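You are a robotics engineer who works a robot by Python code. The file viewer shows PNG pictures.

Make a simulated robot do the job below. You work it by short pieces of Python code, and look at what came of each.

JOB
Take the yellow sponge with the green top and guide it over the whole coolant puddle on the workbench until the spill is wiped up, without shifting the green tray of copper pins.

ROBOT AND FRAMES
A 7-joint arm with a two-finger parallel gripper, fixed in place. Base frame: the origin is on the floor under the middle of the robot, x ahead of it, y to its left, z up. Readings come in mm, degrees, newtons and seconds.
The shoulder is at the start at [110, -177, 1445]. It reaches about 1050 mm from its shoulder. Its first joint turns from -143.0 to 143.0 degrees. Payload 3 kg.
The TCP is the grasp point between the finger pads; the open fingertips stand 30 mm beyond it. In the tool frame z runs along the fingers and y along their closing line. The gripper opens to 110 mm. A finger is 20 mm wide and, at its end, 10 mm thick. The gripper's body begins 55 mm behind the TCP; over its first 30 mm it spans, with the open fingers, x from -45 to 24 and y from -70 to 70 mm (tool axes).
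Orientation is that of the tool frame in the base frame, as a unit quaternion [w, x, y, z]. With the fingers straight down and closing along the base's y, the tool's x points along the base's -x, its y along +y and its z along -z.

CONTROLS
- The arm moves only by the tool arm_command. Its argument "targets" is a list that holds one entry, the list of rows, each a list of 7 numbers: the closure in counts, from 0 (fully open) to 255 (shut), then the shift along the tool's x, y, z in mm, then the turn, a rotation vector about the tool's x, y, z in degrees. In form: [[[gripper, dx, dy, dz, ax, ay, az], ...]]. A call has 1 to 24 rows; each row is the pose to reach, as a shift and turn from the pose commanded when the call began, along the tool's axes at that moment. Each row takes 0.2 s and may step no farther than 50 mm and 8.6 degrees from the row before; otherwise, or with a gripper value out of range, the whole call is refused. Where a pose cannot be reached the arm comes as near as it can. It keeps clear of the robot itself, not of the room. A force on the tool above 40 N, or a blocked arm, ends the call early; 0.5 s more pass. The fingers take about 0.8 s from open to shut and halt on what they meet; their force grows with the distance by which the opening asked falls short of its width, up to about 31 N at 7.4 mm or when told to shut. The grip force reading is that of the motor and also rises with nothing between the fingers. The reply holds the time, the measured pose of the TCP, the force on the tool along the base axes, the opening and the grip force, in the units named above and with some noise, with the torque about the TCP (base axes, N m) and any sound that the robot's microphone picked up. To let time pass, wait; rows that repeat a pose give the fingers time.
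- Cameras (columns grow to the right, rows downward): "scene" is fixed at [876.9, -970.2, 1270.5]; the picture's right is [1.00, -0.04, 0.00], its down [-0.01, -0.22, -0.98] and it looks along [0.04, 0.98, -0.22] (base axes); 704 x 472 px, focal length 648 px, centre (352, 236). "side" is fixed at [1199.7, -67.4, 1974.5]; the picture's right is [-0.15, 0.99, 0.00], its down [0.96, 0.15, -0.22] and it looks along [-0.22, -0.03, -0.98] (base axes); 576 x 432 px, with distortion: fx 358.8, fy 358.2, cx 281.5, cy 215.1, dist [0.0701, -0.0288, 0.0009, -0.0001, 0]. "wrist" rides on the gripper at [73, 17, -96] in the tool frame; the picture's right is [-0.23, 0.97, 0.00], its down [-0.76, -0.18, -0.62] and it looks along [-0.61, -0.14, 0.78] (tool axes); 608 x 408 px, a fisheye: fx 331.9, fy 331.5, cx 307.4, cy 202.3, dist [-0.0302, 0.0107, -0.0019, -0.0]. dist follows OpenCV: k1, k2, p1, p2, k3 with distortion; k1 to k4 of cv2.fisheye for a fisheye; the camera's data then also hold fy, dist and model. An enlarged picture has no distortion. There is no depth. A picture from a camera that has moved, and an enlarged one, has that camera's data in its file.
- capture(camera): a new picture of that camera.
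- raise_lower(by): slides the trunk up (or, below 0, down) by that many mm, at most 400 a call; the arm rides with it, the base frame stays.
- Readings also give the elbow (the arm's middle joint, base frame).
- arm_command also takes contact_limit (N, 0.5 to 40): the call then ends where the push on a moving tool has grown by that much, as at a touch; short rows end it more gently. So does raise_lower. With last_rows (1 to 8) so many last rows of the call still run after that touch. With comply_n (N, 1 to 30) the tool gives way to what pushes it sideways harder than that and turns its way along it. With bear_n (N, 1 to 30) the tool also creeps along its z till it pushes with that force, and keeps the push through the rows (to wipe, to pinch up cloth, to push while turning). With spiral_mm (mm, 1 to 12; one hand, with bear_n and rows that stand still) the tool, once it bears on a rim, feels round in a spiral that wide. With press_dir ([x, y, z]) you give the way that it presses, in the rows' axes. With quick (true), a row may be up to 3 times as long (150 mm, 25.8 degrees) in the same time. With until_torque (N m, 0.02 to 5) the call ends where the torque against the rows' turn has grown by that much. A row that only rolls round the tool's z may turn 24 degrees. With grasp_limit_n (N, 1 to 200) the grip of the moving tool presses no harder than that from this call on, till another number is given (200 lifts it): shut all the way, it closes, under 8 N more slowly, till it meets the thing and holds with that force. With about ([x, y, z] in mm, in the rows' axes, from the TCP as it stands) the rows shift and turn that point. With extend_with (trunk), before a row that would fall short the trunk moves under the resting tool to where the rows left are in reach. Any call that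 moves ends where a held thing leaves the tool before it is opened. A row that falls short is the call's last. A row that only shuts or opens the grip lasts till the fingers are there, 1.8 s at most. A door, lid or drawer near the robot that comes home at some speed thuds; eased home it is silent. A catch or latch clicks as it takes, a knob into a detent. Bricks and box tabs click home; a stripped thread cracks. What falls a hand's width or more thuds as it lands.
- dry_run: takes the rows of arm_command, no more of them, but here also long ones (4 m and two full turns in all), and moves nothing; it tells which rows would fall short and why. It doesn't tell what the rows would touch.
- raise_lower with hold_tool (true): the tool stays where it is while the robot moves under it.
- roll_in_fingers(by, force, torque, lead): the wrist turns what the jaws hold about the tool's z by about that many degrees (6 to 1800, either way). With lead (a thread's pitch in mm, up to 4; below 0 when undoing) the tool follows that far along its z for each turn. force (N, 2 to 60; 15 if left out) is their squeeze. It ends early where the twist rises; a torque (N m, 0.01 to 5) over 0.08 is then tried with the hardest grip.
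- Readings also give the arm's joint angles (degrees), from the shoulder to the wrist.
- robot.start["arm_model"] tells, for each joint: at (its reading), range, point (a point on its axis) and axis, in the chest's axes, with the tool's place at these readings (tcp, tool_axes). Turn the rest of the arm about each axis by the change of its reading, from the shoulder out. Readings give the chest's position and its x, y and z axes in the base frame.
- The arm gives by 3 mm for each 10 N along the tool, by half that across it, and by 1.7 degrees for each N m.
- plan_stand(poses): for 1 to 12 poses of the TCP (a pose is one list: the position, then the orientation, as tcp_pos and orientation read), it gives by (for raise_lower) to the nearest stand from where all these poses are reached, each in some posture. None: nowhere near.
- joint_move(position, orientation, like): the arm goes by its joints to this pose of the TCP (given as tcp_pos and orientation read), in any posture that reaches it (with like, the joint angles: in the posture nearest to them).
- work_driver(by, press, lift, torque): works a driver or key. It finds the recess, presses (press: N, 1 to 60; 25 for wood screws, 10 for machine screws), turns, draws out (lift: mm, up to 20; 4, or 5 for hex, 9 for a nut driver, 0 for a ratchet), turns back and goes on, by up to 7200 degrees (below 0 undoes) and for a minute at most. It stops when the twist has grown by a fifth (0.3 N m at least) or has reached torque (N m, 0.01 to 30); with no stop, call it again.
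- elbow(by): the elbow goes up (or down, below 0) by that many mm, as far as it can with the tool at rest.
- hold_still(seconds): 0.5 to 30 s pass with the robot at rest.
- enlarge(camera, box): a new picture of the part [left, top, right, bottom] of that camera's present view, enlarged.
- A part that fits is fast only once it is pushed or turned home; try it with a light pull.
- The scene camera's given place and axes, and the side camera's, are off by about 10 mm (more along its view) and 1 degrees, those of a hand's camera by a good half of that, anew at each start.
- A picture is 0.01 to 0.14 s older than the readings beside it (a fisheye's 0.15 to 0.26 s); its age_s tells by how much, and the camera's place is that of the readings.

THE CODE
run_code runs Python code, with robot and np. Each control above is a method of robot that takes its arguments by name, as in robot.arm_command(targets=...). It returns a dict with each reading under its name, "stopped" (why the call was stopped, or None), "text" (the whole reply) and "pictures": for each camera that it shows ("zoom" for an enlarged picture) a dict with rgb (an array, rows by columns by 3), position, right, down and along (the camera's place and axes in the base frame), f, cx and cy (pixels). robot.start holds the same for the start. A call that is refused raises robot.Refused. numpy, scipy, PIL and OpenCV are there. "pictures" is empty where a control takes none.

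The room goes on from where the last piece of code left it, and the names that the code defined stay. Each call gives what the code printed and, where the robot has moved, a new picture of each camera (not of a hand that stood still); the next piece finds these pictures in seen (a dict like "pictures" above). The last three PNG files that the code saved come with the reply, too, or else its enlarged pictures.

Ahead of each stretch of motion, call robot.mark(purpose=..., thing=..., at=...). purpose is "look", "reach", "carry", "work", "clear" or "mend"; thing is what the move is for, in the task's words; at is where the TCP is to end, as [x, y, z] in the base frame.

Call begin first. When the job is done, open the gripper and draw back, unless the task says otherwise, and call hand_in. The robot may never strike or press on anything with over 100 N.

Request:
begin()

```text
The code runs in /workdir/runs/start0.
time_s: 0.0
tcp_pos: [655.6, -389.6, 1197.0]
orientation: [-0.001, 0.0, 1.0, 0.0]
force: [-0.8, 0.0, -0.2]
wrist_torque: [0.0, -0.01, 0.02]
finger_gap: 110.0
grasp_force: 0.1
joint angles: [78.6, 36.9, -35.5, 5.8, 22.3, -39.4, 2.2]
elbow: [440.1, -392.3, 1400.4]
trunk travel left (down, up): [-752.0, 138.0]
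chest position: [3.2, -2.3, 1360.2]
chest axes: [[1.0, 0.0, -0.0018], [0.0, 1.0, 0.0025], [0.0018, -0.0025, 1.0]]
at 0 s; pictures: scene, wrist, side
```

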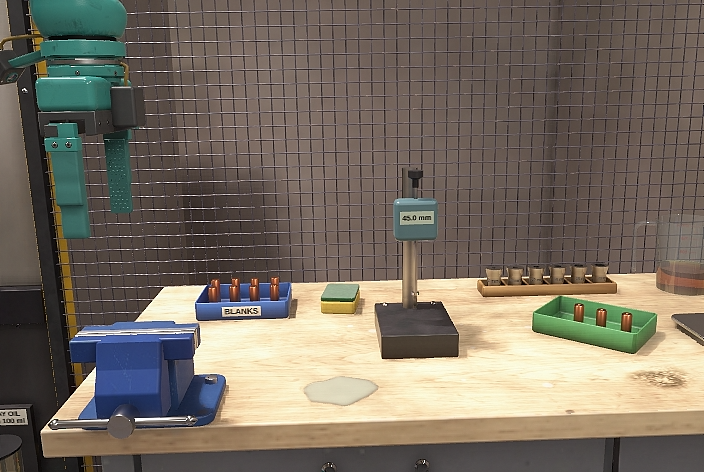

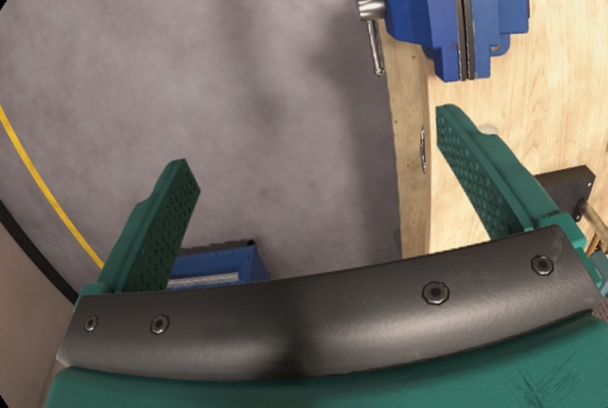

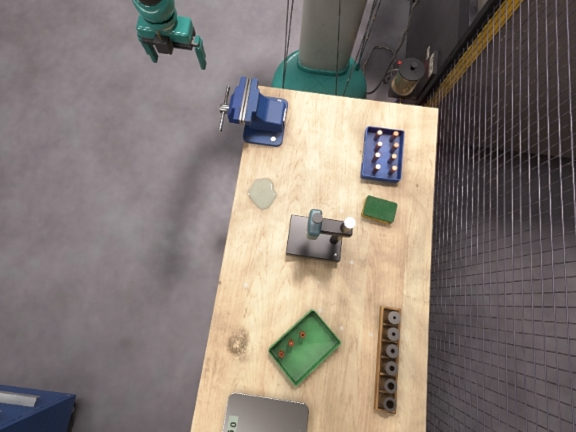

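```python
import json
from PIL import Image
s=robot.start
for k,v in s.items():
    if k!='pictures': print(k,v)
for k,p in s['pictures'].items():
    print(k,{a:b for a,b in p.items() if a!='rgb'})
Z={}
Z['sc_sp']=robot.enlarge(camera='scene',box=[290,260,408,339])['pictures']['zoom']
Z['sd_sp']=robot.enlarge(camera='side',box=[332,174,428,246])['pictures']['zoom']
Z['sd_pu']=robot.enlarge(camera='side',box=[214,158,310,230])['pictures']['zoom']
for k,p in Z.items():
    print(k,p['rgb'].shape,{a:b for a,b in p.items() if a!='rgb'})
    Image.fromarray(p['rgb']).save(k+'.png')
```

```text
stopped None
text time_s: 0.0
tcp_pos: [655.6, -389.6, 1197.0]
orientation: [-0.001, 0.0, 1.0, 0.0]
force: [-0.8, 0.0, -0.2]
wrist_torque: [0.0, -0.01, 0.02]
finger_gap: 110.0
grasp_force: 0.1
joint angles: [78.6, 36.9, -35.5, 5.8, 22.3, -39.4, 2.2]
elbow: [440.1, -392.3, 1400.4]
trunk travel left (down, up): [-752.0, 138.0]
chest position: [3.2, -2.3, 1360.2]
chest axes: [[1.0, 0.0, -0.0018], [0.0, 1.0, 0.0025], [0.0018, -0.0025, 1.0]]
time_s 0.0
tcp_pos [655.6, -389.6, 1197.0]
orientation [-0.001, 0.0, 1.0, 0.0]
force [-0.8, 0.0, -0.2]
wrist_torque [0.0, -0.01, 0.02]
finger_gap 110.0
grasp_force 0.1
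joint angles [78.6, 36.9, -35.5, 5.8, 22.3, -39.4, 2.2]
elbow [440.1, -392.3, 1400.4]
trunk travel left (down, up) [-752.0, 138.0]
chest position [3.2, -2.3, 1360.2]
chest axes [[1.0, 0.0, -0.0018], [0.0, 1.0, 0.0025], [0.0018, -0.0025, 1.0]]
arm_model {'at': [78.65, 36.92, -35.48, 5.81, 22.29, -39.45, 2.15], 'range': [[-141.0, 141.0], [-24.0, 37.0], [-36.0, 36.0], [-17.0, 37.0], [-164.0, 164.0], [-39.0, 39.0], [-172.0, 172.0]], 'point': [[107.4, -173.6, 85.7], [127.7, -273.7, -69.2], [186.5, -374.5, -27.0], [436.2, -389.6, 39.7], [493.5, -387.4, 70.8], [650.8, -381.7, 36.3], [650.9, -381.9, -23.7]], 'axis': [[0.0018, -0.0025, -1.0], [-2.9413, -0.5905, -0.0037], [0.1428, -0.6992, -1.8683], [-0.585, -3.7204, 1.3477], [0.8785, 0.0344, 0.4764], [0.1113, -2.9979, 0.0114], [0.002, -0.0037, -1.0]], 'slides': [False, False, False, False, False, False, False], 'tcp': [651.2, -382.4, -158.7], 'tool_axes': [[-1.0, 0.0005, -0.002], [0.0005, 1.0, -0.0037], [0.002, -0.0037, -1.0]]}
scene {'position': array([ 876.9, -970.2, 1270.5]), 'right': array([ 0.9993, -0.0376,  0.    ]), 'down': array([-0.0082, -0.2179, -0.9759]), 'along': array([ 0.0367,  0.9752, -0.218 ]), 'f': 648.4, 'cx': 352.0, 'cy': 236.0, 'age_s': 0.029}
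wrist {'position': array([ 582.6, -370.8, 1293. ]), 'right': array([0.228 , 0.9736, 0.0011]), 'down': array([ 0.763 , -0.1793,  0.621 ]), 'along': array([ 0.6048, -0.1408, -0.7838]), 'f': 331.9, 'cx': 307.4, 'cy': 202.3, 'fy': 331.5, 'dist': array([-0.0302,  0.0107, -0.0019, -0.    ]), 'model': 'fisheye', 'age_s': 0.234}
side {'position': array([1199.7,  -67.4, 1974.5]), 'right': array([-0.15  ,  0.9887,  0.    ]), 'down': array([ 0.9646,  0.1464, -0.2192]), 'along': array([-0.2167, -0.0329, -0.9757]), 'f': 358.8, 'cx': 281.5, 'cy': 215.1, 'fy': 358.2, 'dist': array([ 0.0701, -0.0288,  0.0009, -0.0001,  0.    ]), 'model': 'radial', 'age_s': 0.047}
sc_sp (472, 704, 3) {'position': array([ 876.9, -970.2, 1270.5]), 'right': array([ 0.9993, -0.0376,  0.    ]), 'down': array([-0.0082, -0.2179, -0.9759]), 'along': array([ 0.0367,  0.9752, -0.218 ]), 'f': 3868.4, 'cx': 369.9, 'cy': -142.8, 'age_s': 0.029}
sd_sp (435, 576, 3) {'position': array([1199.7,  -67.4, 1974.5]), 'right': array([-0.15  ,  0.9887,  0.    ]), 'down': array([ 0.9646,  0.1464, -0.2192]), 'along': array([-0.2167, -0.0329, -0.9757]), 'f': 2170.4, 'cx': -303.0, 'cy': 248.5, 'age_s': 0.047}
sd_pu (435, 576, 3) {'position': array([1199.7,  -67.4, 1974.5]), 'right': array([-0.15  ,  0.9887,  0.    ]), 'down': array([ 0.9646,  0.1464, -0.2192]), 'along': array([-0.2167, -0.0329, -0.9757]), 'f': 2156.9, 'cx': 404.7, 'cy': 344.3, 'age_s': 0.047}
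at 0 s; pictures: sc_sp.png, sd_sp.png, sd_pu.png
```

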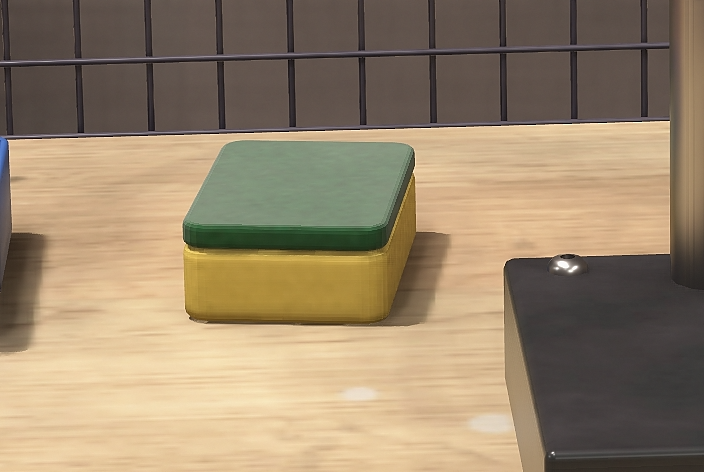

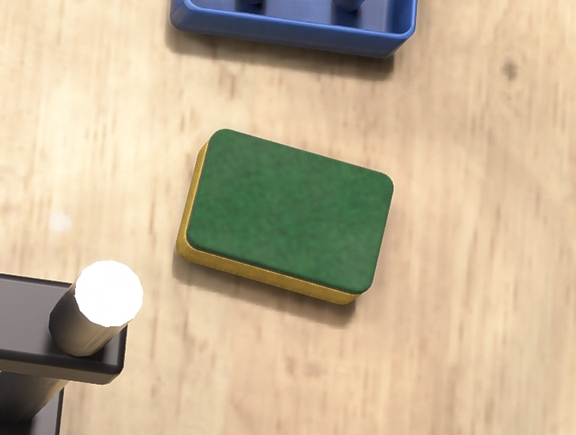

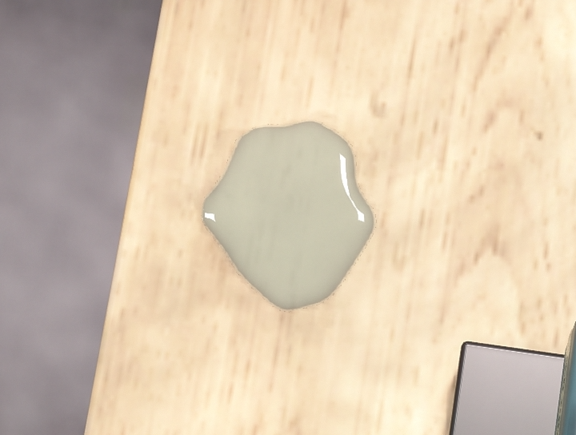

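```python
def zoom(name,cam,box):
    p=robot.enlarge(camera=cam,box=box)['pictures']['zoom']; Z[name]=p
    Image.fromarray(p['rgb']).save(name+'.png'); return p
zoom('sc_pu','scene',[282,350,400,429])
zoom('sc_mid','scene',[180,150,540,440])
zoom('sd_mid','side',[200,70,460,280])
```

```text
at 0 s; pictures: sc_pu.png, sc_mid.png, sd_mid.png
```

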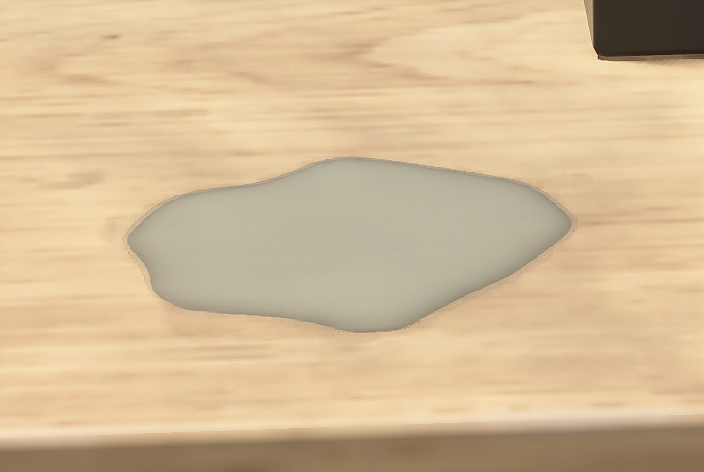

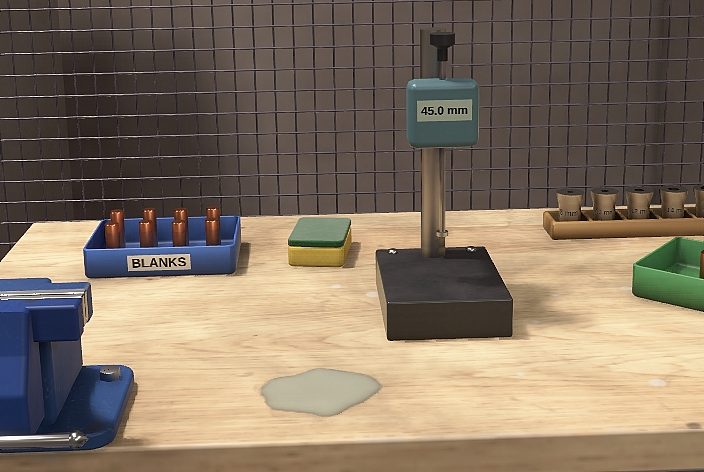

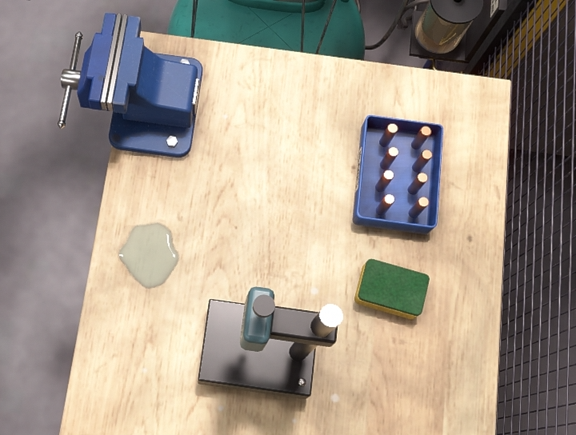

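```python
zoom('sc_gr','scene',[0,110,200,245])
zoom('sd_gr','side',[120,0,226,80])
zoom('sd_st','side',[200,300,350,400])
```

```text
at 0 s; pictures: sc_gr.png, sd_gr.png, sd_st.png
```

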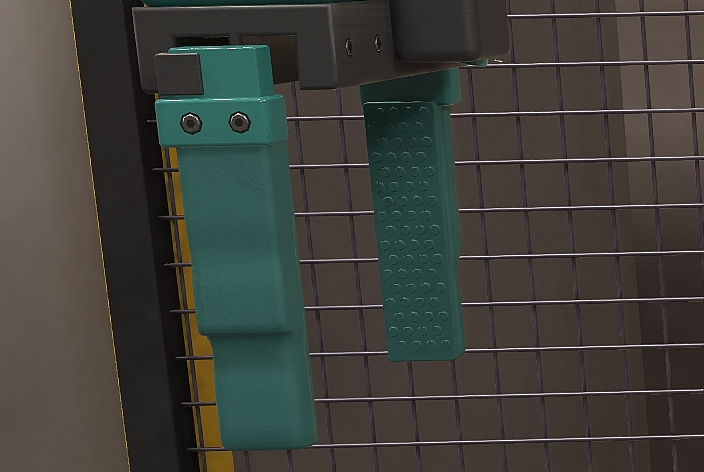

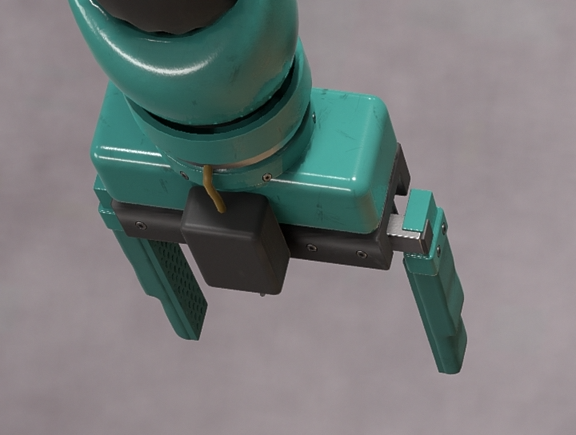

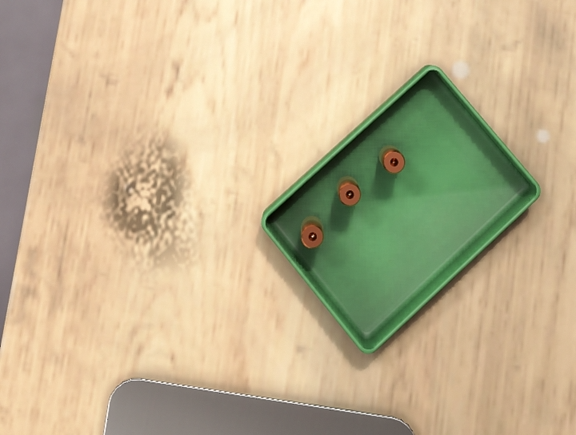

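```python
import cv2
from scipy.spatial.transform import Rotation as Rot
def ray(p,u,v):
    f=p['f'];fy=p.get('fy',f)
    if 'dist' in p and p.get('model'):
        K=np.array([[f,0,p['cx']],[0,fy,p['cy']],[0,0,1.]])
        pt=np.array([[[u,v]]],float)
        if p['model']=='fisheye': x,y=cv2.fisheye.undistortPoints(pt,K,np.array(p['dist'],float))[0,0]
        else: x,y=cv2.undistortPoints(pt,K,np.array(p['dist'],float))[0,0]
    else: x,y=(u-p['cx'])/f,(v-p['cy'])/fy
    d=x*np.array(p['right'])+y*np.array(p['down'])+np.array(p['along'])
    return np.array(p['position'],float),d/np.linalg.norm(d)
def proj(p,X):
    d=np.array(X,float)-p['position']; c=np.array([d@p['right'],d@p['down'],d@p['along']])
    f=p['f'];fy=p.get('fy',f)
    if 'dist' in p and p.get('model'):
        K=np.array([[f,0,p['cx']],[0,fy,p['cy']],[0,0,1.]])
        if p['model']=='fisheye': return cv2.fisheye.projectPoints(c.reshape(1,1,3),np.zeros(3),np.zeros(3),K,np.array(p['dist'],float))[0][0,0]
        return cv2.projectPoints(c.reshape(1,1,3),np.zeros(3),np.zeros(3),K,np.array(p['dist'],float))[0][0,0]
    return np.array([f*c[0]/c[2]+p['cx'],fy*c[1]/c[2]+p['cy']])
def tri(*rs):
    A=np.zeros((3,3));b=np.zeros(3)
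    for o,d in rs:
        M=np.eye(3)-np.outer(d,d);A+=M;b+=M@o
    X=np.linalg.solve(A,b)
    return X,[np.linalg.norm(np.cross(X-o,d)) for o,d in rs]
def onz(r,z):
    o,d=r; return o+d*(z-o[2])/d[2]
np.set_printoptions(precision=1,suppress=True)
P=s['pictures']
Z['scene']=P['scene'];Z['side']=P['side'];Z['wrist0']=P['wrist']
pairs={
'sp near-left top':(('sc_sp',183,222),('sd_sp',214,126)),
'sp near-right top':(('sc_sp',387,228),('sd_sp',185,247)),
'sp far-right top':(('sc_sp',415,144),('sd_sp',368,294)),
'sp far-left top':(('sc_sp',227,139),('sd_sp',397,175)),
'pud +x':(('sc_pu',574,224),('sd_pu',290,309)),
'pud -y':(('sc_pu',375,332),('sd_pu',203,214)),
'pud +y':(('sc_pu',345,157),('sd_pu',374,222)),
'gauge near-left top':(('sc_mid',386,304),('sd_pu',464,343)),
'gauge near-right top':(('sc_mid',513,301),('sd_mid',198,382)),
'gauge far-right top':(('sc_mid',485,247),('sd_mid',311,393)),
'gauge knob':(('sc_mid',442,32),('sd_mid',263,305)),
'gauge col':(('sc_mid',432,29),('sd_mid',331,317)),
'vise bolt':(('sc_mid',110,371),('sd_mid',172,141)),
'tray near right':(('sc_mid',235,245),('sd_mid',354,222)),
'tray near left':(('sc_mid',83,250),('sd_mid',365,116)),
'bench far corner':(('scene',164,287),('side',439,108)),
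'finger far':(('sc_gr',424,359),('sd_gr',449,370)),
'finger near':(('sc_gr',268,447),('sd_gr',190,335)),
}
for k,(a,b) in pairs.items():
    X,e=tri(ray(Z[a[0]],*a[1:]),ray(Z[b[0]],*b[1:])); print(k,X,np.array(e))
```

```text
sp near-left top [861.4 147.5 908.6] [1.2 1.2]
sp near-right top [924.5 139.7 907.9] [0.7 0.7]
sp far-right top [936.  233.  906.3] [0.9 0.9]
sp far-left top [873.7 242.1 906.5] [2.3 2.3]
pud +x [ 944.8 -165.9  881. ] [2.4 2.4]
pud -y [ 899.8 -219.2  882.4] [3.8 3.8]
pud +y [ 892.9 -129.9  881.8] [1.4 1.4]
gauge near-left top [956.4 -73.2 916.7] [3.2 3.2]
gauge near-right top [1074.8  -71.6  917. ] [5.5 5.5]
gauge far-right top [1071.4   86.7  917. ] [0.3 0.3]
gauge knob [1009.1  -12.2 1156.1] [2. 2.]
gauge col [1009.8   65.6 1149.9] [2.1 2.1]
vise bolt [ 718.9 -167.5  901.1] [2.1 2.1]
tray near right [806.9 122.  910.4] [1.5 1.5]
tray near left [639.  121.  909.4] [3.9 3.9]
bench far corner [523.  357.1 870.3] [7.3 7.3]
finger far [ 675.4 -347.  1157.5] [2.6 2.6]
finger near [ 677.8 -468.  1160.2] [3. 3.]
at 0 s; pictures: none, as the robot has not moved
```

```python
zoom('w_vise','wrist',[340,0,550,140])
zoom('w_gauge','wrist',[450,100,608,240])
zoom('sd_vise','side',[205,70,315,152])
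def q_of(yaw):
    # fingers down, hand turned by yaw about base z from the start orientation
    R=Rot.from_euler('z',yaw,degrees=True)*Rot.from_quat([0,1,0,0])
    x,y,z,w=R.as_quat(); return [w,x,y,z]
for yaw in (83,-97,-7):
    poses=[[890,195,915]+q_of(yaw),[890,195,1030]+q_of(yaw),[950,-170,915]+q_of(yaw),[820,-170,915]+q_of(yaw)]
    print(yaw,robot.plan_stand(poses=poses)['text'])
```

```text
83 by: None
-97 by: None
-7 by: None
at 0 s; pictures: scene, wrist, side, w_vise.png, w_gauge.png, sd_vise.png
```

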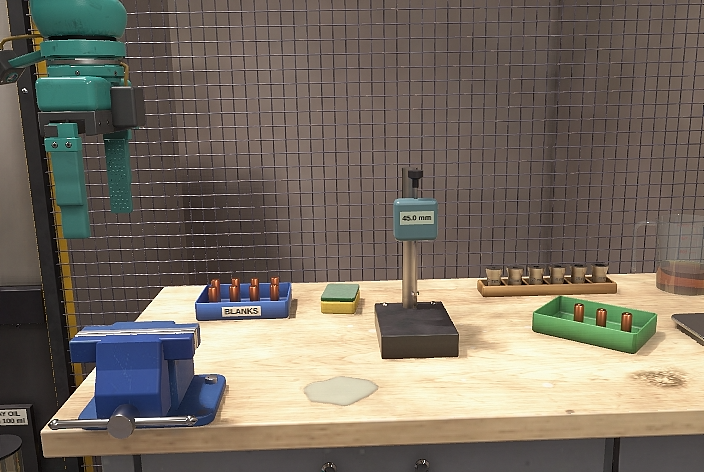

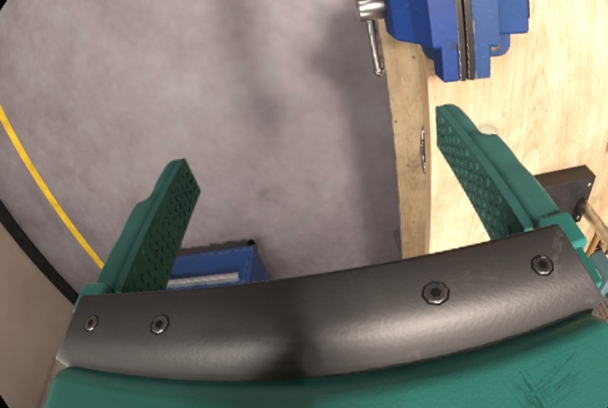

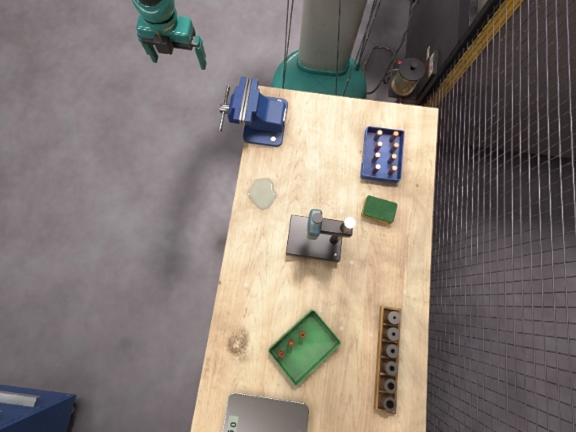

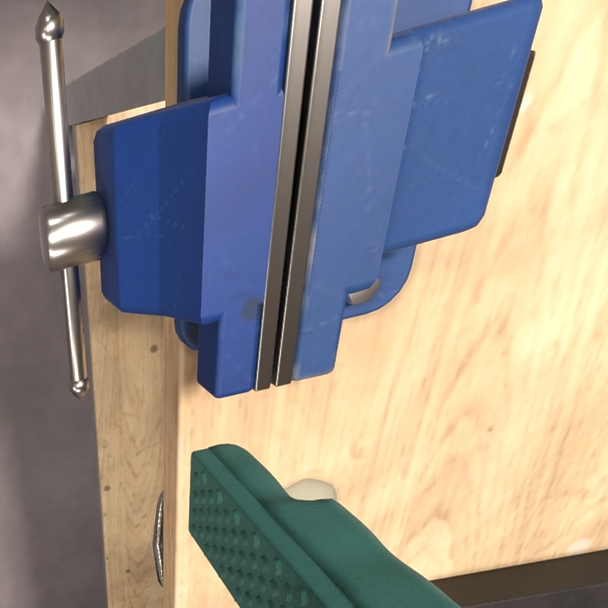

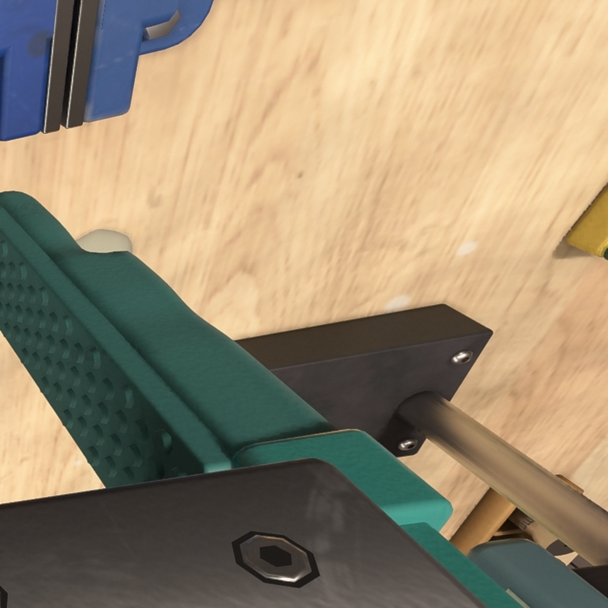

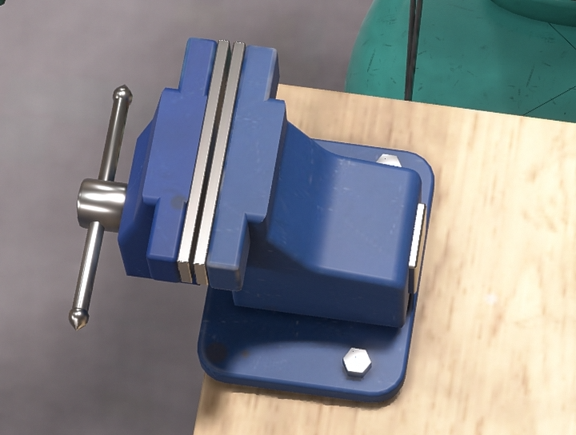

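```python
zoom('sc_vise','scene',[35,310,240,448])
zoom('sc_gauge','scene',[360,285,478,364])
zoom('sd_gauge','side',[274,198,370,270])
for yaw in (83,-97,-7):
    for pos in ([885,205,925],[885,205,1030],[940,-160,925],[820,-160,925]):
        print(yaw,pos,robot.plan_stand(poses=[pos+q_of(yaw)])['text'])
for k in ('w_vise','w_gauge'): print({a:(np.round(b,4).tolist() if a!='model' else b) for a,b in Z[k].items() if a!='rgb'})
```

```text
83 [885, 205, 925] by: None
83 [885, 205, 1030] by: None
83 [940, -160, 925] by: None
83 [820, -160, 925] by: None
-97 [885, 205, 925] by: None
-97 [885, 205, 1030] by: None
-97 [940, -160, 925] by: None
-97 [820, -160, 925] by: None
-7 [885, 205, 925] by: None
-7 [885, 205, 1030] by: None
-7 [940, -160, 925] by: None
-7 [820, -160, 925] by: None
{'position': [582.6, -370.8, 1293.0], 'right': [0.228, 0.9736, 0.0011], 'down': [0.763, -0.1793, 0.621], 'along': [0.6048, -0.1408, -0.7838], 'f': 592.7, 'cx': -59.2, 'cy': 638.9, 'age_s': 0.234}
{'position': [582.6, -370.8, 1293.0], 'right': [0.228, 0.9736, 0.0011], 'down': [0.763, -0.1793, 0.621], 'along': [0.6048, -0.1408, -0.7838], 'f': 647.1, 'cx': -299.7, 'cy': 404.1, 'age_s': 0.234}
at 0 s; pictures: scene, wrist, side, sc_vise.png, sc_gauge.png, sd_gauge.png
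```

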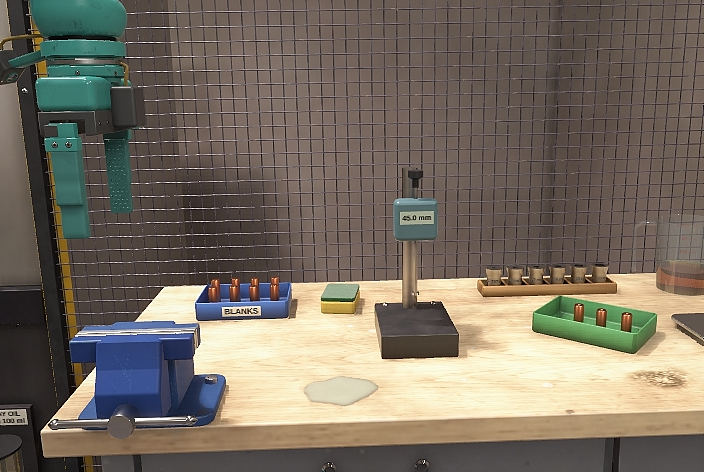

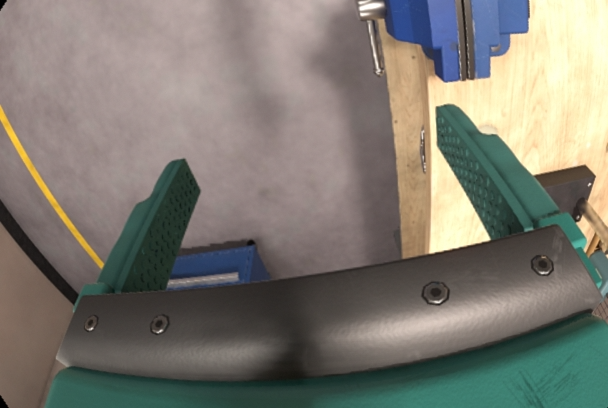

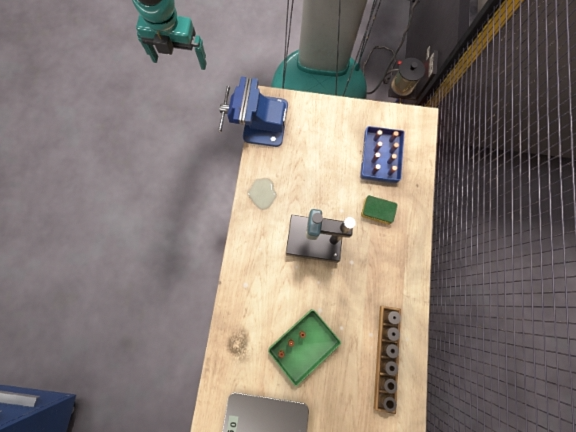

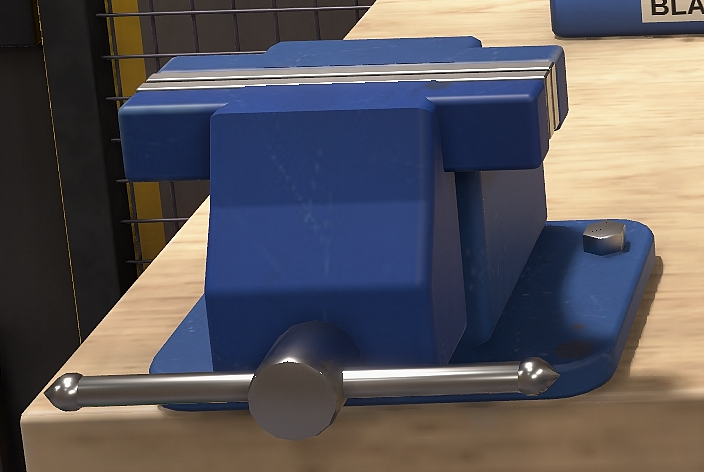

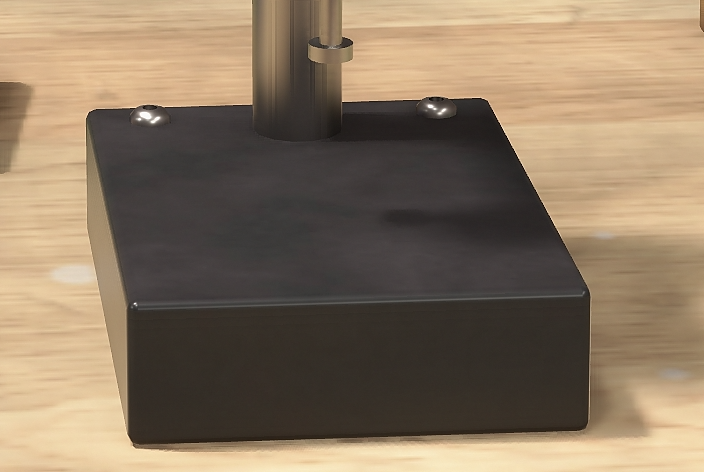

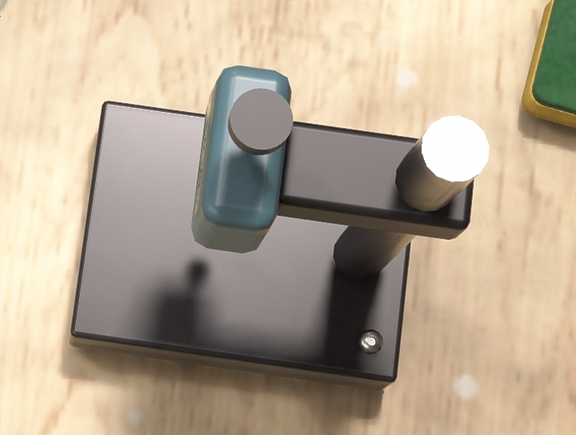

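```python
from scipy.optimize import least_squares
def camof(n): return 'scene' if n.startswith('sc') else 'side' if n.startswith(('sd','side')) else 'wrist'
def Rq(q): return Rot.from_quat([q[1],q[2],q[3],q[0]]).as_matrix()
def qR(R):
    x,y,z,w=Rot.from_matrix(R).as_quat(); return [float(w),float(x),float(y),float(z)]
def corr(p,c):
    # c: 3 shift (camera axes, mm), 3 turn (deg, camera axes)
    B=np.array([p['right'],p['down'],p['along']]).T
    B2=B@Rot.from_rotvec(np.radians(c[3:])).as_matrix()
    q=dict(p);q['position']=p['position']+B@c[:3];q['right'],q['down'],q['along']=B2.T
    return q
T0=np.array(s['tcp_pos']);R0=Rq(s['orientation'])
obs={
'spNL':[('sc_sp',183,222),('sd_sp',214,126)],
'spNR':[('sc_sp',387,228),('sd_sp',185,247)],
'spFR':[('sc_sp',415,144),('sd_sp',368,294)],
'spFL':[('sc_sp',227,139),('sd_sp',397,175)],
'T_pud+x':[('sc_pu',574,224),('sd_pu',290,309)],
'T_pud-y':[('sc_pu',370,332),('sd_pu',203,214)],
'T_pud+y':[('sc_pu',345,157),('sd_pu',374,222)],
'gNL':[('sc_gauge',129,305),('sd_gauge',103,101)],
'gNR':[('sc_gauge',589,291),('sd_gauge',71,336)],
'gFR':[('sc_gauge',487,98),('sd_gauge',396,381)],
'gFL':[('sc_gauge',88,110),('w_gauge',493,332)],
'gscrewR':[('sc_gauge',436,100),('sd_gauge',371,341),('w_gauge',408,446)],
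'gscrewL':[('sc_gauge',150,108),('w_gauge',462,358)],
'T_spot1':[('sc_sp',359,395),('sd_gauge',406,77),('w_gauge',467,248)],
'T_spot2':[('sc_gauge',74,274),('w_gauge',398,302)],
'T_spot3':[('sc_gauge',673,374),('sd_gauge',136,416)],
'T_gNLb':[('sc_gauge',131,444)],
'knob':[('sc_mid',442,32),('sd_gauge',260,119)],
'col':[('sc_mid',432,29),('sd_gauge',455,149)],
'bolt':[('sc_vise',604,228),('sd_vise',357,359)],
'ballR':[('sc_vise',535,377),('sd_vise',78,317),('w_vise',79,387)],
'ballL':[('sc_vise',67,392),('sd_vise',122,96),('w_vise',50,26)],
'jawR':[('sc_vise',549,68),('sd_vise',192,262),('w_vise',273,386)],
'jawL':[('sc_vise',147,81),('sd_vise',232,42)],
'T_corner':[('sc_vise',21,414)],
}
obs.pop('T_gNLb');obs.pop('T_corner')
# known points on fingers (tool frame)
known=[(T0+R0@np.array([10,55,30]),('sc_gr',387,361),2),
       (T0+R0@np.array([-10,55,30]),('sc_gr',459,360),2),
       (T0+R0@np.array([10,-65,30]),('sc_gr',222,450),3),
       (T0+R0@np.array([-10,-55,30]),('sc_gr',319,443),3),
       (T0+R0@np.array([-10,60,30]),('sd_gr',449,374),3),
       (T0+R0@np.array([-10,-60,30]),('sd_gr',189,339),3),
       (T0+R0@np.array([10,55,30]),('w_vise',191,451),4),
       (T0+R0@np.array([-10,55,30]),('w_vise',190,531),4),
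       (T0+R0@np.array([10,-55,30]),('wrist0',185,158),1.5),
       (T0+R0@np.array([-10,-55,30]),('wrist0',201,191),1.5)]
cams=['scene','side','wrist']
def bundle(obs,known):
    names=list(obs)
    X0=[tri(*[ray(Z[o[0]],o[1],o[2]) for o in obs[n]])[0] for n in names]
    def res(x):
        C={c:x[6*i:6*i+6] for i,c in enumerate(cams)};zt=x[18];X=x[19:].reshape(-1,3)
        cc={}
        def cam(n):
            if n not in cc: cc[n]=corr(Z[n],C[camof(n)])
            return cc[n]
        r=[]
        for c in cams:
            k=0.55 if c=='wrist' else 1
            r+=list(C[c]/(k*np.array([7,7,12,.7,.7,.7])))
        for n,Xi in zip(names,X):
            for o in obs[n]: r+=list((proj(cam(o[0]),Xi)-o[1:3])/(4 if n.startswith(('sp','T_pud')) else 2))
            if n.startswith('T_'): r.append((Xi[2]-zt)/0.7)
        g=[X[names.index(n)][2] for n in ('gNL','gNR','gFR','gFL')]
        r+=list((g-np.mean(g))/0.5)
        for Xk,o,sg in known: r+=list((proj(cam(o[0]),Xk)-o[1:])/sg)
        return np.array(r)
    sol=least_squares(res,np.r_[np.zeros(18),880,np.ravel(X0)],loss='soft_l1')
    x=sol.x;cov=np.linalg.inv(sol.jac.T@sol.jac);sd=np.sqrt(np.diag(cov))
    C={c:x[6*i:6*i+6] for i,c in enumerate(cams)}
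    print('cost',sol.cost,'table',x[18],sd[18]);
    for c in C: print(c,np.round(C[c],2).tolist())
    PT=dict(zip(names,x[19:].reshape(-1,3)))
    for i,n in enumerate(names): print(n,PT[n],sd[19+3*i:22+3*i])
    print('known res',res(x)[-2*len(known):])
    return C,x[18],PT
C,zt,PT=bundle(obs,known)

AM=s['arm_model']
at=np.array(AM['at']);rng=np.array(AM['range']);pts=np.array(AM['point']);axs=np.array(AM['axis'])
def fk(q,chest=np.array(s['chest position']),CA=np.array(s['chest axes']).T,allp=False):
    R=np.eye(3);t=np.zeros(3);out=[]
    for i in range(7):
        out.append(chest+CA@(R@pts[i]+t))
        Ri=Rot.from_rotvec(axs[i]*np.radians(q[i]-at[i])).as_matrix()
        t=t+R@(pts[i]-Ri@pts[i]);R=R@Ri
    p=chest+CA@(R@np.array(AM['tcp'])+t);Rt=CA@R@np.array(AM['tool_axes']).T
    return (p,Rt,out) if allp else (p,Rt)
print(fk(at,allp=True))
```

```text
cost 12.747766198345179 table 880.5176469185304 3.25138678507781
scene [-3.63, -6.73, -21.03, 0.13, -0.64, 1.01]
side [-0.08, -2.62, 15.05, 0.83, 0.83, 0.27]
wrist [-3.65, 2.05, 6.89, -0.46, 0.27, -0.01]
spNL [842.4 158.6 913.7] [2.9 6.3 3.5]
spNR [905.7 150.1 912.5] [3.2 6.3 3.6]
spFR [917.7 242.4 911.6] [3.5 7.3 3.8]
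spFL [855.1 252.3 912.3] [3.3 7.4 3.8]
T_pud+x [ 926.5 -153.6  880.3] [2.9 3.7 3.3]
T_pud-y [ 878.4 -205.3  880.5] [2.6 3.1 3.2]
T_pud+y [ 873.6 -115.7  880.7] [2.6 3.8 3.3]
gNL [938.8 -62.1 919.9] [2.9 3.9 2.9]
gNR [1056.6  -61.6  919.8] [3.8 4.2 3. ]
gFR [1056.4   96.2  919.8] [3.9 5.6 3.1]
gFL [938.5  95.  919.8] [3.1 5.5 3. ]
gscrewR [1039.2   81.4  924.3] [3.8 5.4 3.2]
gscrewL [955.5  80.5 924.6] [3.2 5.6 3.1]
T_spot1 [894.3  91.5 880.5] [2.9 5.4 3.3]
T_spot2 [932.   64.9 880.4] [3.1 5.4 3.3]
T_spot3 [1086.9  -23.8  880.7] [4.1 4.7 3.3]
knob [ 997.4   -3.9 1164.9] [3.1 4.  2.5]
col [ 996.9   71.5 1159.2] [3.2 4.7 2.7]
bolt [ 696.3 -152.4  903.3] [1.7 3.1 3. ]
ballR [ 705.5 -318.8  927. ] [1.3 1.7 2.6]
ballL [ 554.2 -318.7  926.9] [1.7 1.6 2.8]
jawR [ 700.2 -243.8 1005.7] [1.1 1.8 1.8]
jawL [ 560.1 -244.1 1005.5] [1.7 2.1 2. ]
known res [ 0.4 -0.  -0.9 -0.3 -0.5  0.7  0.4 -0.7 -0.1  0.3 -0.1  0.2 -0.2 -0.2
 -0.6  0.4  0.1 -0.5  0.7  0.5]
(array([ 654.1, -384.3, 1199.4]), array([[-1.,  0.,  0.],
       [ 0.,  1., -0.],
       [-0., -0., -1.]]), [array([ 110.8, -176.1, 1445.3]), array([ 130.8, -275.8, 1290.1]), array([ 189.7, -376.7, 1331.9]), array([ 439.5, -392. , 1398.1]), array([ 496.8, -389.9, 1429.1]), array([ 654.1, -384.1, 1394.4]), array([ 654.1, -384.1, 1334.4])])
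at 0 s; pictures: none, as the robot has not moved
```

```python
import time
ch0=np.array(s['chest position']);CA0=np.array(s['chest axes']).T
un=axs/np.linalg.norm(axs,axis=1)[:,None];gear=np.linalg.norm(axs,axis=1)
Ks=[np.array([[0,-a[2],a[1]],[a[2],0,-a[0]],[-a[1],a[0],0]]) for a in un];K2=[k@k for k in Ks]
tcpm=np.array(AM['tcp']);TA=np.array(AM['tool_axes']).T;I3=np.eye(3)
def fk(q,dz=0,allp=False):
    R=I3;t=np.zeros(3);out=[];ch=ch0+[0,0,dz]
    th=np.radians(np.array(q)-at)*gear
    for i in range(7):
        if allp: out.append(ch+CA0@(R@pts[i]+t))
        Ri=I3+np.sin(th[i])*Ks[i]+(1-np.cos(th[i]))*K2[i]
        t=t+R@(pts[i]-Ri@pts[i]);R=R@Ri
    p=ch+CA0@(R@tcpm+t);Rt=CA0@R@TA
    return (p,Rt,out) if allp else (p,Rt)
def ik(p,R,dz=None,q0=None,n=4,seed=0):
    rs=np.random.RandomState(seed);best=None
    lo=np.r_[rng[:,0],-752];hi=np.r_[rng[:,1],138]
    if dz is not None: lo[7]=dz-.01;hi[7]=dz+.01
    for k in range(n):
        x0=rs.uniform(lo,hi)
        if k==0: x0=np.clip(np.r_[at if q0 is None else q0,-250 if dz is None else dz],lo+1e-3,hi-1e-3)
        def r(x):
            a,b=fk(x[:7],x[7]);return np.r_[a-p,300*Rot.from_matrix(b@R.T).as_rotvec()]
        so=least_squares(r,x0,bounds=(lo,hi),max_nfev=60)
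        if best is None or so.cost<best.cost: best=so
        if best.cost<0.01:break
    return best.x,np.sqrt(2*best.cost)
def Rdown(yaw): return Rq(q_of(yaw))
t0=time.time()
for pos in ([880,201,925],[930,-160,925],[820,-160,925]):
    for yaw in (82,-8):
        x,e=ik(np.array(pos),Rdown(yaw));print(pos,yaw,x,round(e,1))
print(time.time()-t0)
print(robot.plan_stand(poses=[[655.6,-389.6,1100]+q_of(0)])['text'])
print(robot.plan_stand(poses=[[750,-160,925]+q_of(0)])['text'])
```

```text
[880, 201, 925] 82 [ -16.4   28.    -5.     8.8   -1.1  -35.2  -56.2 -175.9] 135.3
[880, 201, 925] -8 [ -16.4   28.    -5.     8.8   -1.1  -35.2   33.8 -175.8] 135.3
[930, -160, 925] 82 [   8.6   28.    -5.     8.8   -1.1  -36.2  -81.2 -173.6] 103.8
[930, -160, 925] -8 [   8.6   28.    -5.     8.8   -1.1  -36.2    8.8 -173.5] 103.8
[820, -160, 925] 82 [   8.4   28.    -5.     8.5   -1.2  -39.   -81.  -165.9] 11.4
[820, -160, 925] -8 [   8.4   28.    -5.     8.5   -1.2  -39.     9.  -165.9] 11.4
1.9848358631134033
by: -100.0
by: -100.0
at 0 s; pictures: scene, wrist, side
```

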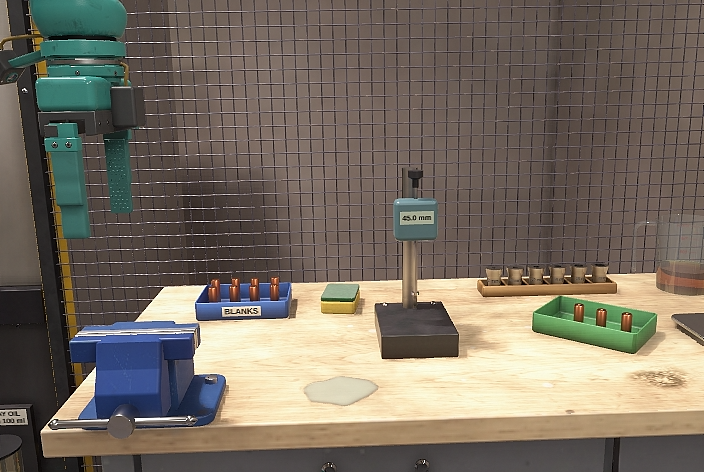

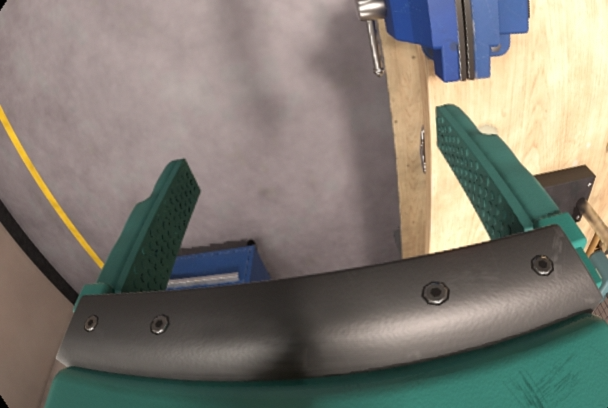

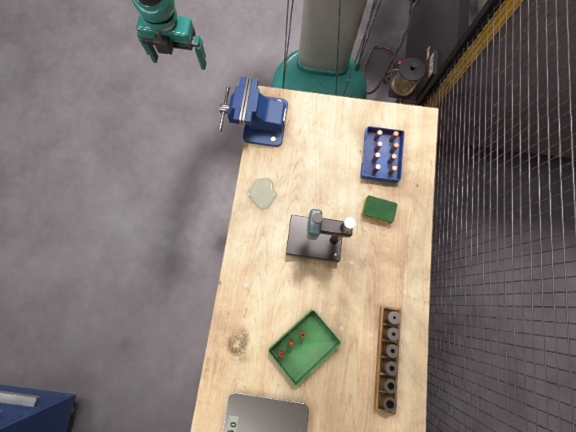

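```python
def rx(a): c,s_=np.cos(a),np.sin(a);return np.array([[1,0,0],[0,c,-s_],[0,s_,c]])
def ry(a): c,s_=np.cos(a),np.sin(a);return np.array([[c,0,s_],[0,1,0],[-s_,0,c]])
def rz(a): c,s_=np.cos(a),np.sin(a);return np.array([[c,-s_,0],[s_,c,0],[0,0,1]])
# local frame: z along the arm; find hinge axes in local frames from the start model
q=np.radians(at)
z=un[0];x=un[1]-z*(un[1]@z);x/=np.linalg.norm(x);F1=np.array([x,np.cross(z,x),z]).T
F0=F1@rz(-q[0]);print('F0',np.round(F0,3).tolist())
F=F1@rx(3*q[1]);a3=F.T@un[2];print('J3',np.round(a3,3).tolist())
F=F@Rot.from_rotvec(a3*2*q[2]).as_matrix();a4=F.T@un[3];print('J4',np.round(a4,3).tolist())
F=F@Rot.from_rotvec(a4*4*q[3]).as_matrix();a5=F.T@un[4];print('J5',np.round(a5,3).tolist())
F=F@Rot.from_rotvec(a5*q[4]).as_matrix();a6=F.T@un[5];print('J6',np.round(a6,3).tolist())
F=F@Rot.from_rotvec(a6*3*q[5]).as_matrix();a7=F.T@un[6];print('J7',np.round(a7,3).tolist())
F=F@Rot.from_rotvec(a7*q[6]).as_matrix();print('tool',np.round(F.T@TA,3).tolist())
```

```text
F0 [[0.0, -1.0, 0.002], [-1.0, -0.0, -0.002], [0.003, -0.002, -1.0]]
J3 [-0.0, 1.0, -0.0]
J4 [1.0, -0.0, 0.0]
J5 [-0.0, 0.001, 1.0]
J6 [1.0, -0.0, 0.0]
J7 [-0.0, 0.0, 1.0]
tool [[0.0, -1.0, -0.0], [1.0, 0.0, 0.0], [-0.0, -0.0, 1.0]]
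at 0 s; pictures: none, as the robot has not moved
```

```python
F0=np.array([[0,-1,0],[-1,0,0],[0,0,-1.]]);FT=np.array([[0,-1,0],[1,0,0],[0,0,1.]])
S0=np.array([110.6,-176.5,1445.3])
def fk(qd,dz=0,allp=False):
    q=np.radians(qd);p=S0+[0,0,dz];out=[p];F=F0@rz(q[0]);p=p+85*F[:,2]
    for Rj,n in ((rx(q[1]),3),(ry(q[2]),2),(rx(q[3]),4)):
        for i in range(n): out.append(p);F=F@Rj;p=p+65*F[:,2]
    out.append(p);F=F@rz(q[4]);p=p+60*F[:,2];Rj=rx(q[5])
    for L in (65,65,60): out.append(p);F=F@Rj;p=p+L*F[:,2]
    out.append(p);F=F@rz(q[6]);p=p+135*F[:,2];F=F@FT
    return (p,F,np.array(out)) if allp else (p,F)
a,b,c=fk(at,allp=True);print(a,np.round(b,3).tolist(),c[9])
def Rtool(az,th,up=False):
    # fingers point toward azimuth az, leaning th from straight down; up: camera on the upper side
    R=rz(np.radians(az))@ry(-np.radians(th))@Rdown(0)
    return R@rz(np.pi) if up else R
for az in (-8,2,12,26,45,60,72,82):
    for th in range(30,86,5):
        R=Rtool(az,th);p=np.array([880,201,902])-15*R[:,2]
        x,e=ik(p,R,n=2)
        if e<1: print(az,th,p,x,robot.plan_stand(poses=[p.tolist()+qR(R)])['text'],robot.plan_stand(poses=[p.tolist()+qR(R@rz(np.pi))])['text']);break
    else: print(az,'none',e)
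```

```text
[ 653.6 -384.3 1199.9] [[-1.0, 0.001, 0.0], [0.001, 1.0, -0.001], [-0.0, -0.001, -1.0]] [ 438.5 -391.9 1398.2]
-8 55 [867.8 202.7 910.6] [ -30.8   31.4   -4.4    0.4  -43.5  -20.2   57.8 -259.6] by: -300.0 by: -300.0
2 45 [869.4 200.6 912.6] [ -31.8   32.5   -0.8   -0.8  154.1   19.  -141.6 -238.4] by: None by: None
12 45 [869.6 198.8 912.6] [ -11.8   32.7  -12.7    0.4  -17.5  -19.5   30.  -260.3] by: -300.0 by: -300.0
26 40 [871.3 196.8 913.5] [ -26.2   34.9    0.    -2.6   -0.1  -18.1    0.2 -261.9] by: -200.0 by: None
45 45 [872.5 193.5 912.6] [  -8.5   32.2   -8.3    0.3   18.7  -18.6  -23.8 -249. ] by: -300.0 by: -300.0
60 55 [873.9 190.4 910.6] [ -13.3   30.7   -1.3    1.1   42.1  -19.5  -54.3 -251.7] by: -300.0 by: -300.0
72 none 91.1909602458018
82 none 38.47095466219465
at 0 s; pictures: scene, wrist, side
```

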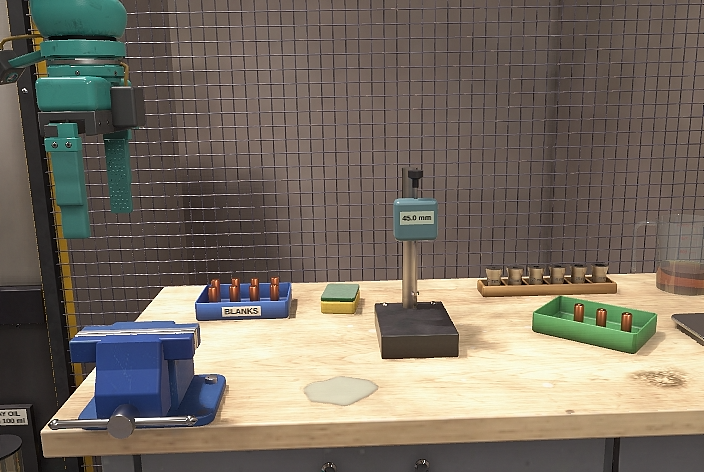

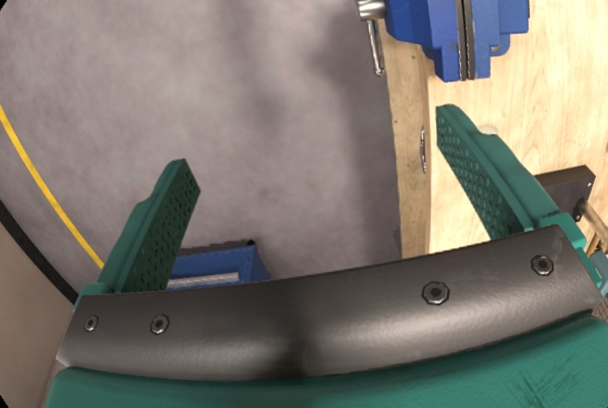

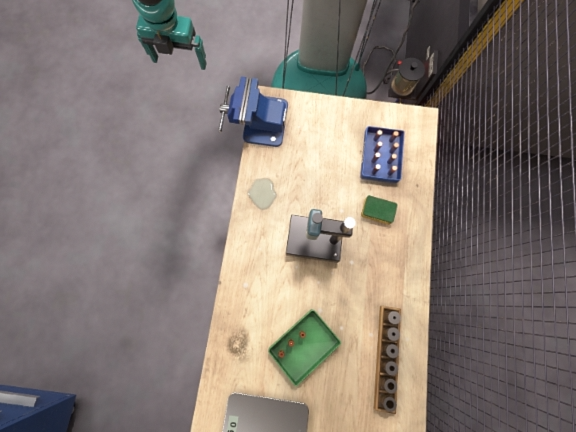

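```python
zoom('sc_tray','scene',[185,255,303,334])
zoom('sd_tray','side',[334,118,430,190])
zoom('sc_hand','scene',[0,0,224,150])
```

```text
at 0 s; pictures: sc_tray.png, sd_tray.png, sc_hand.png
```

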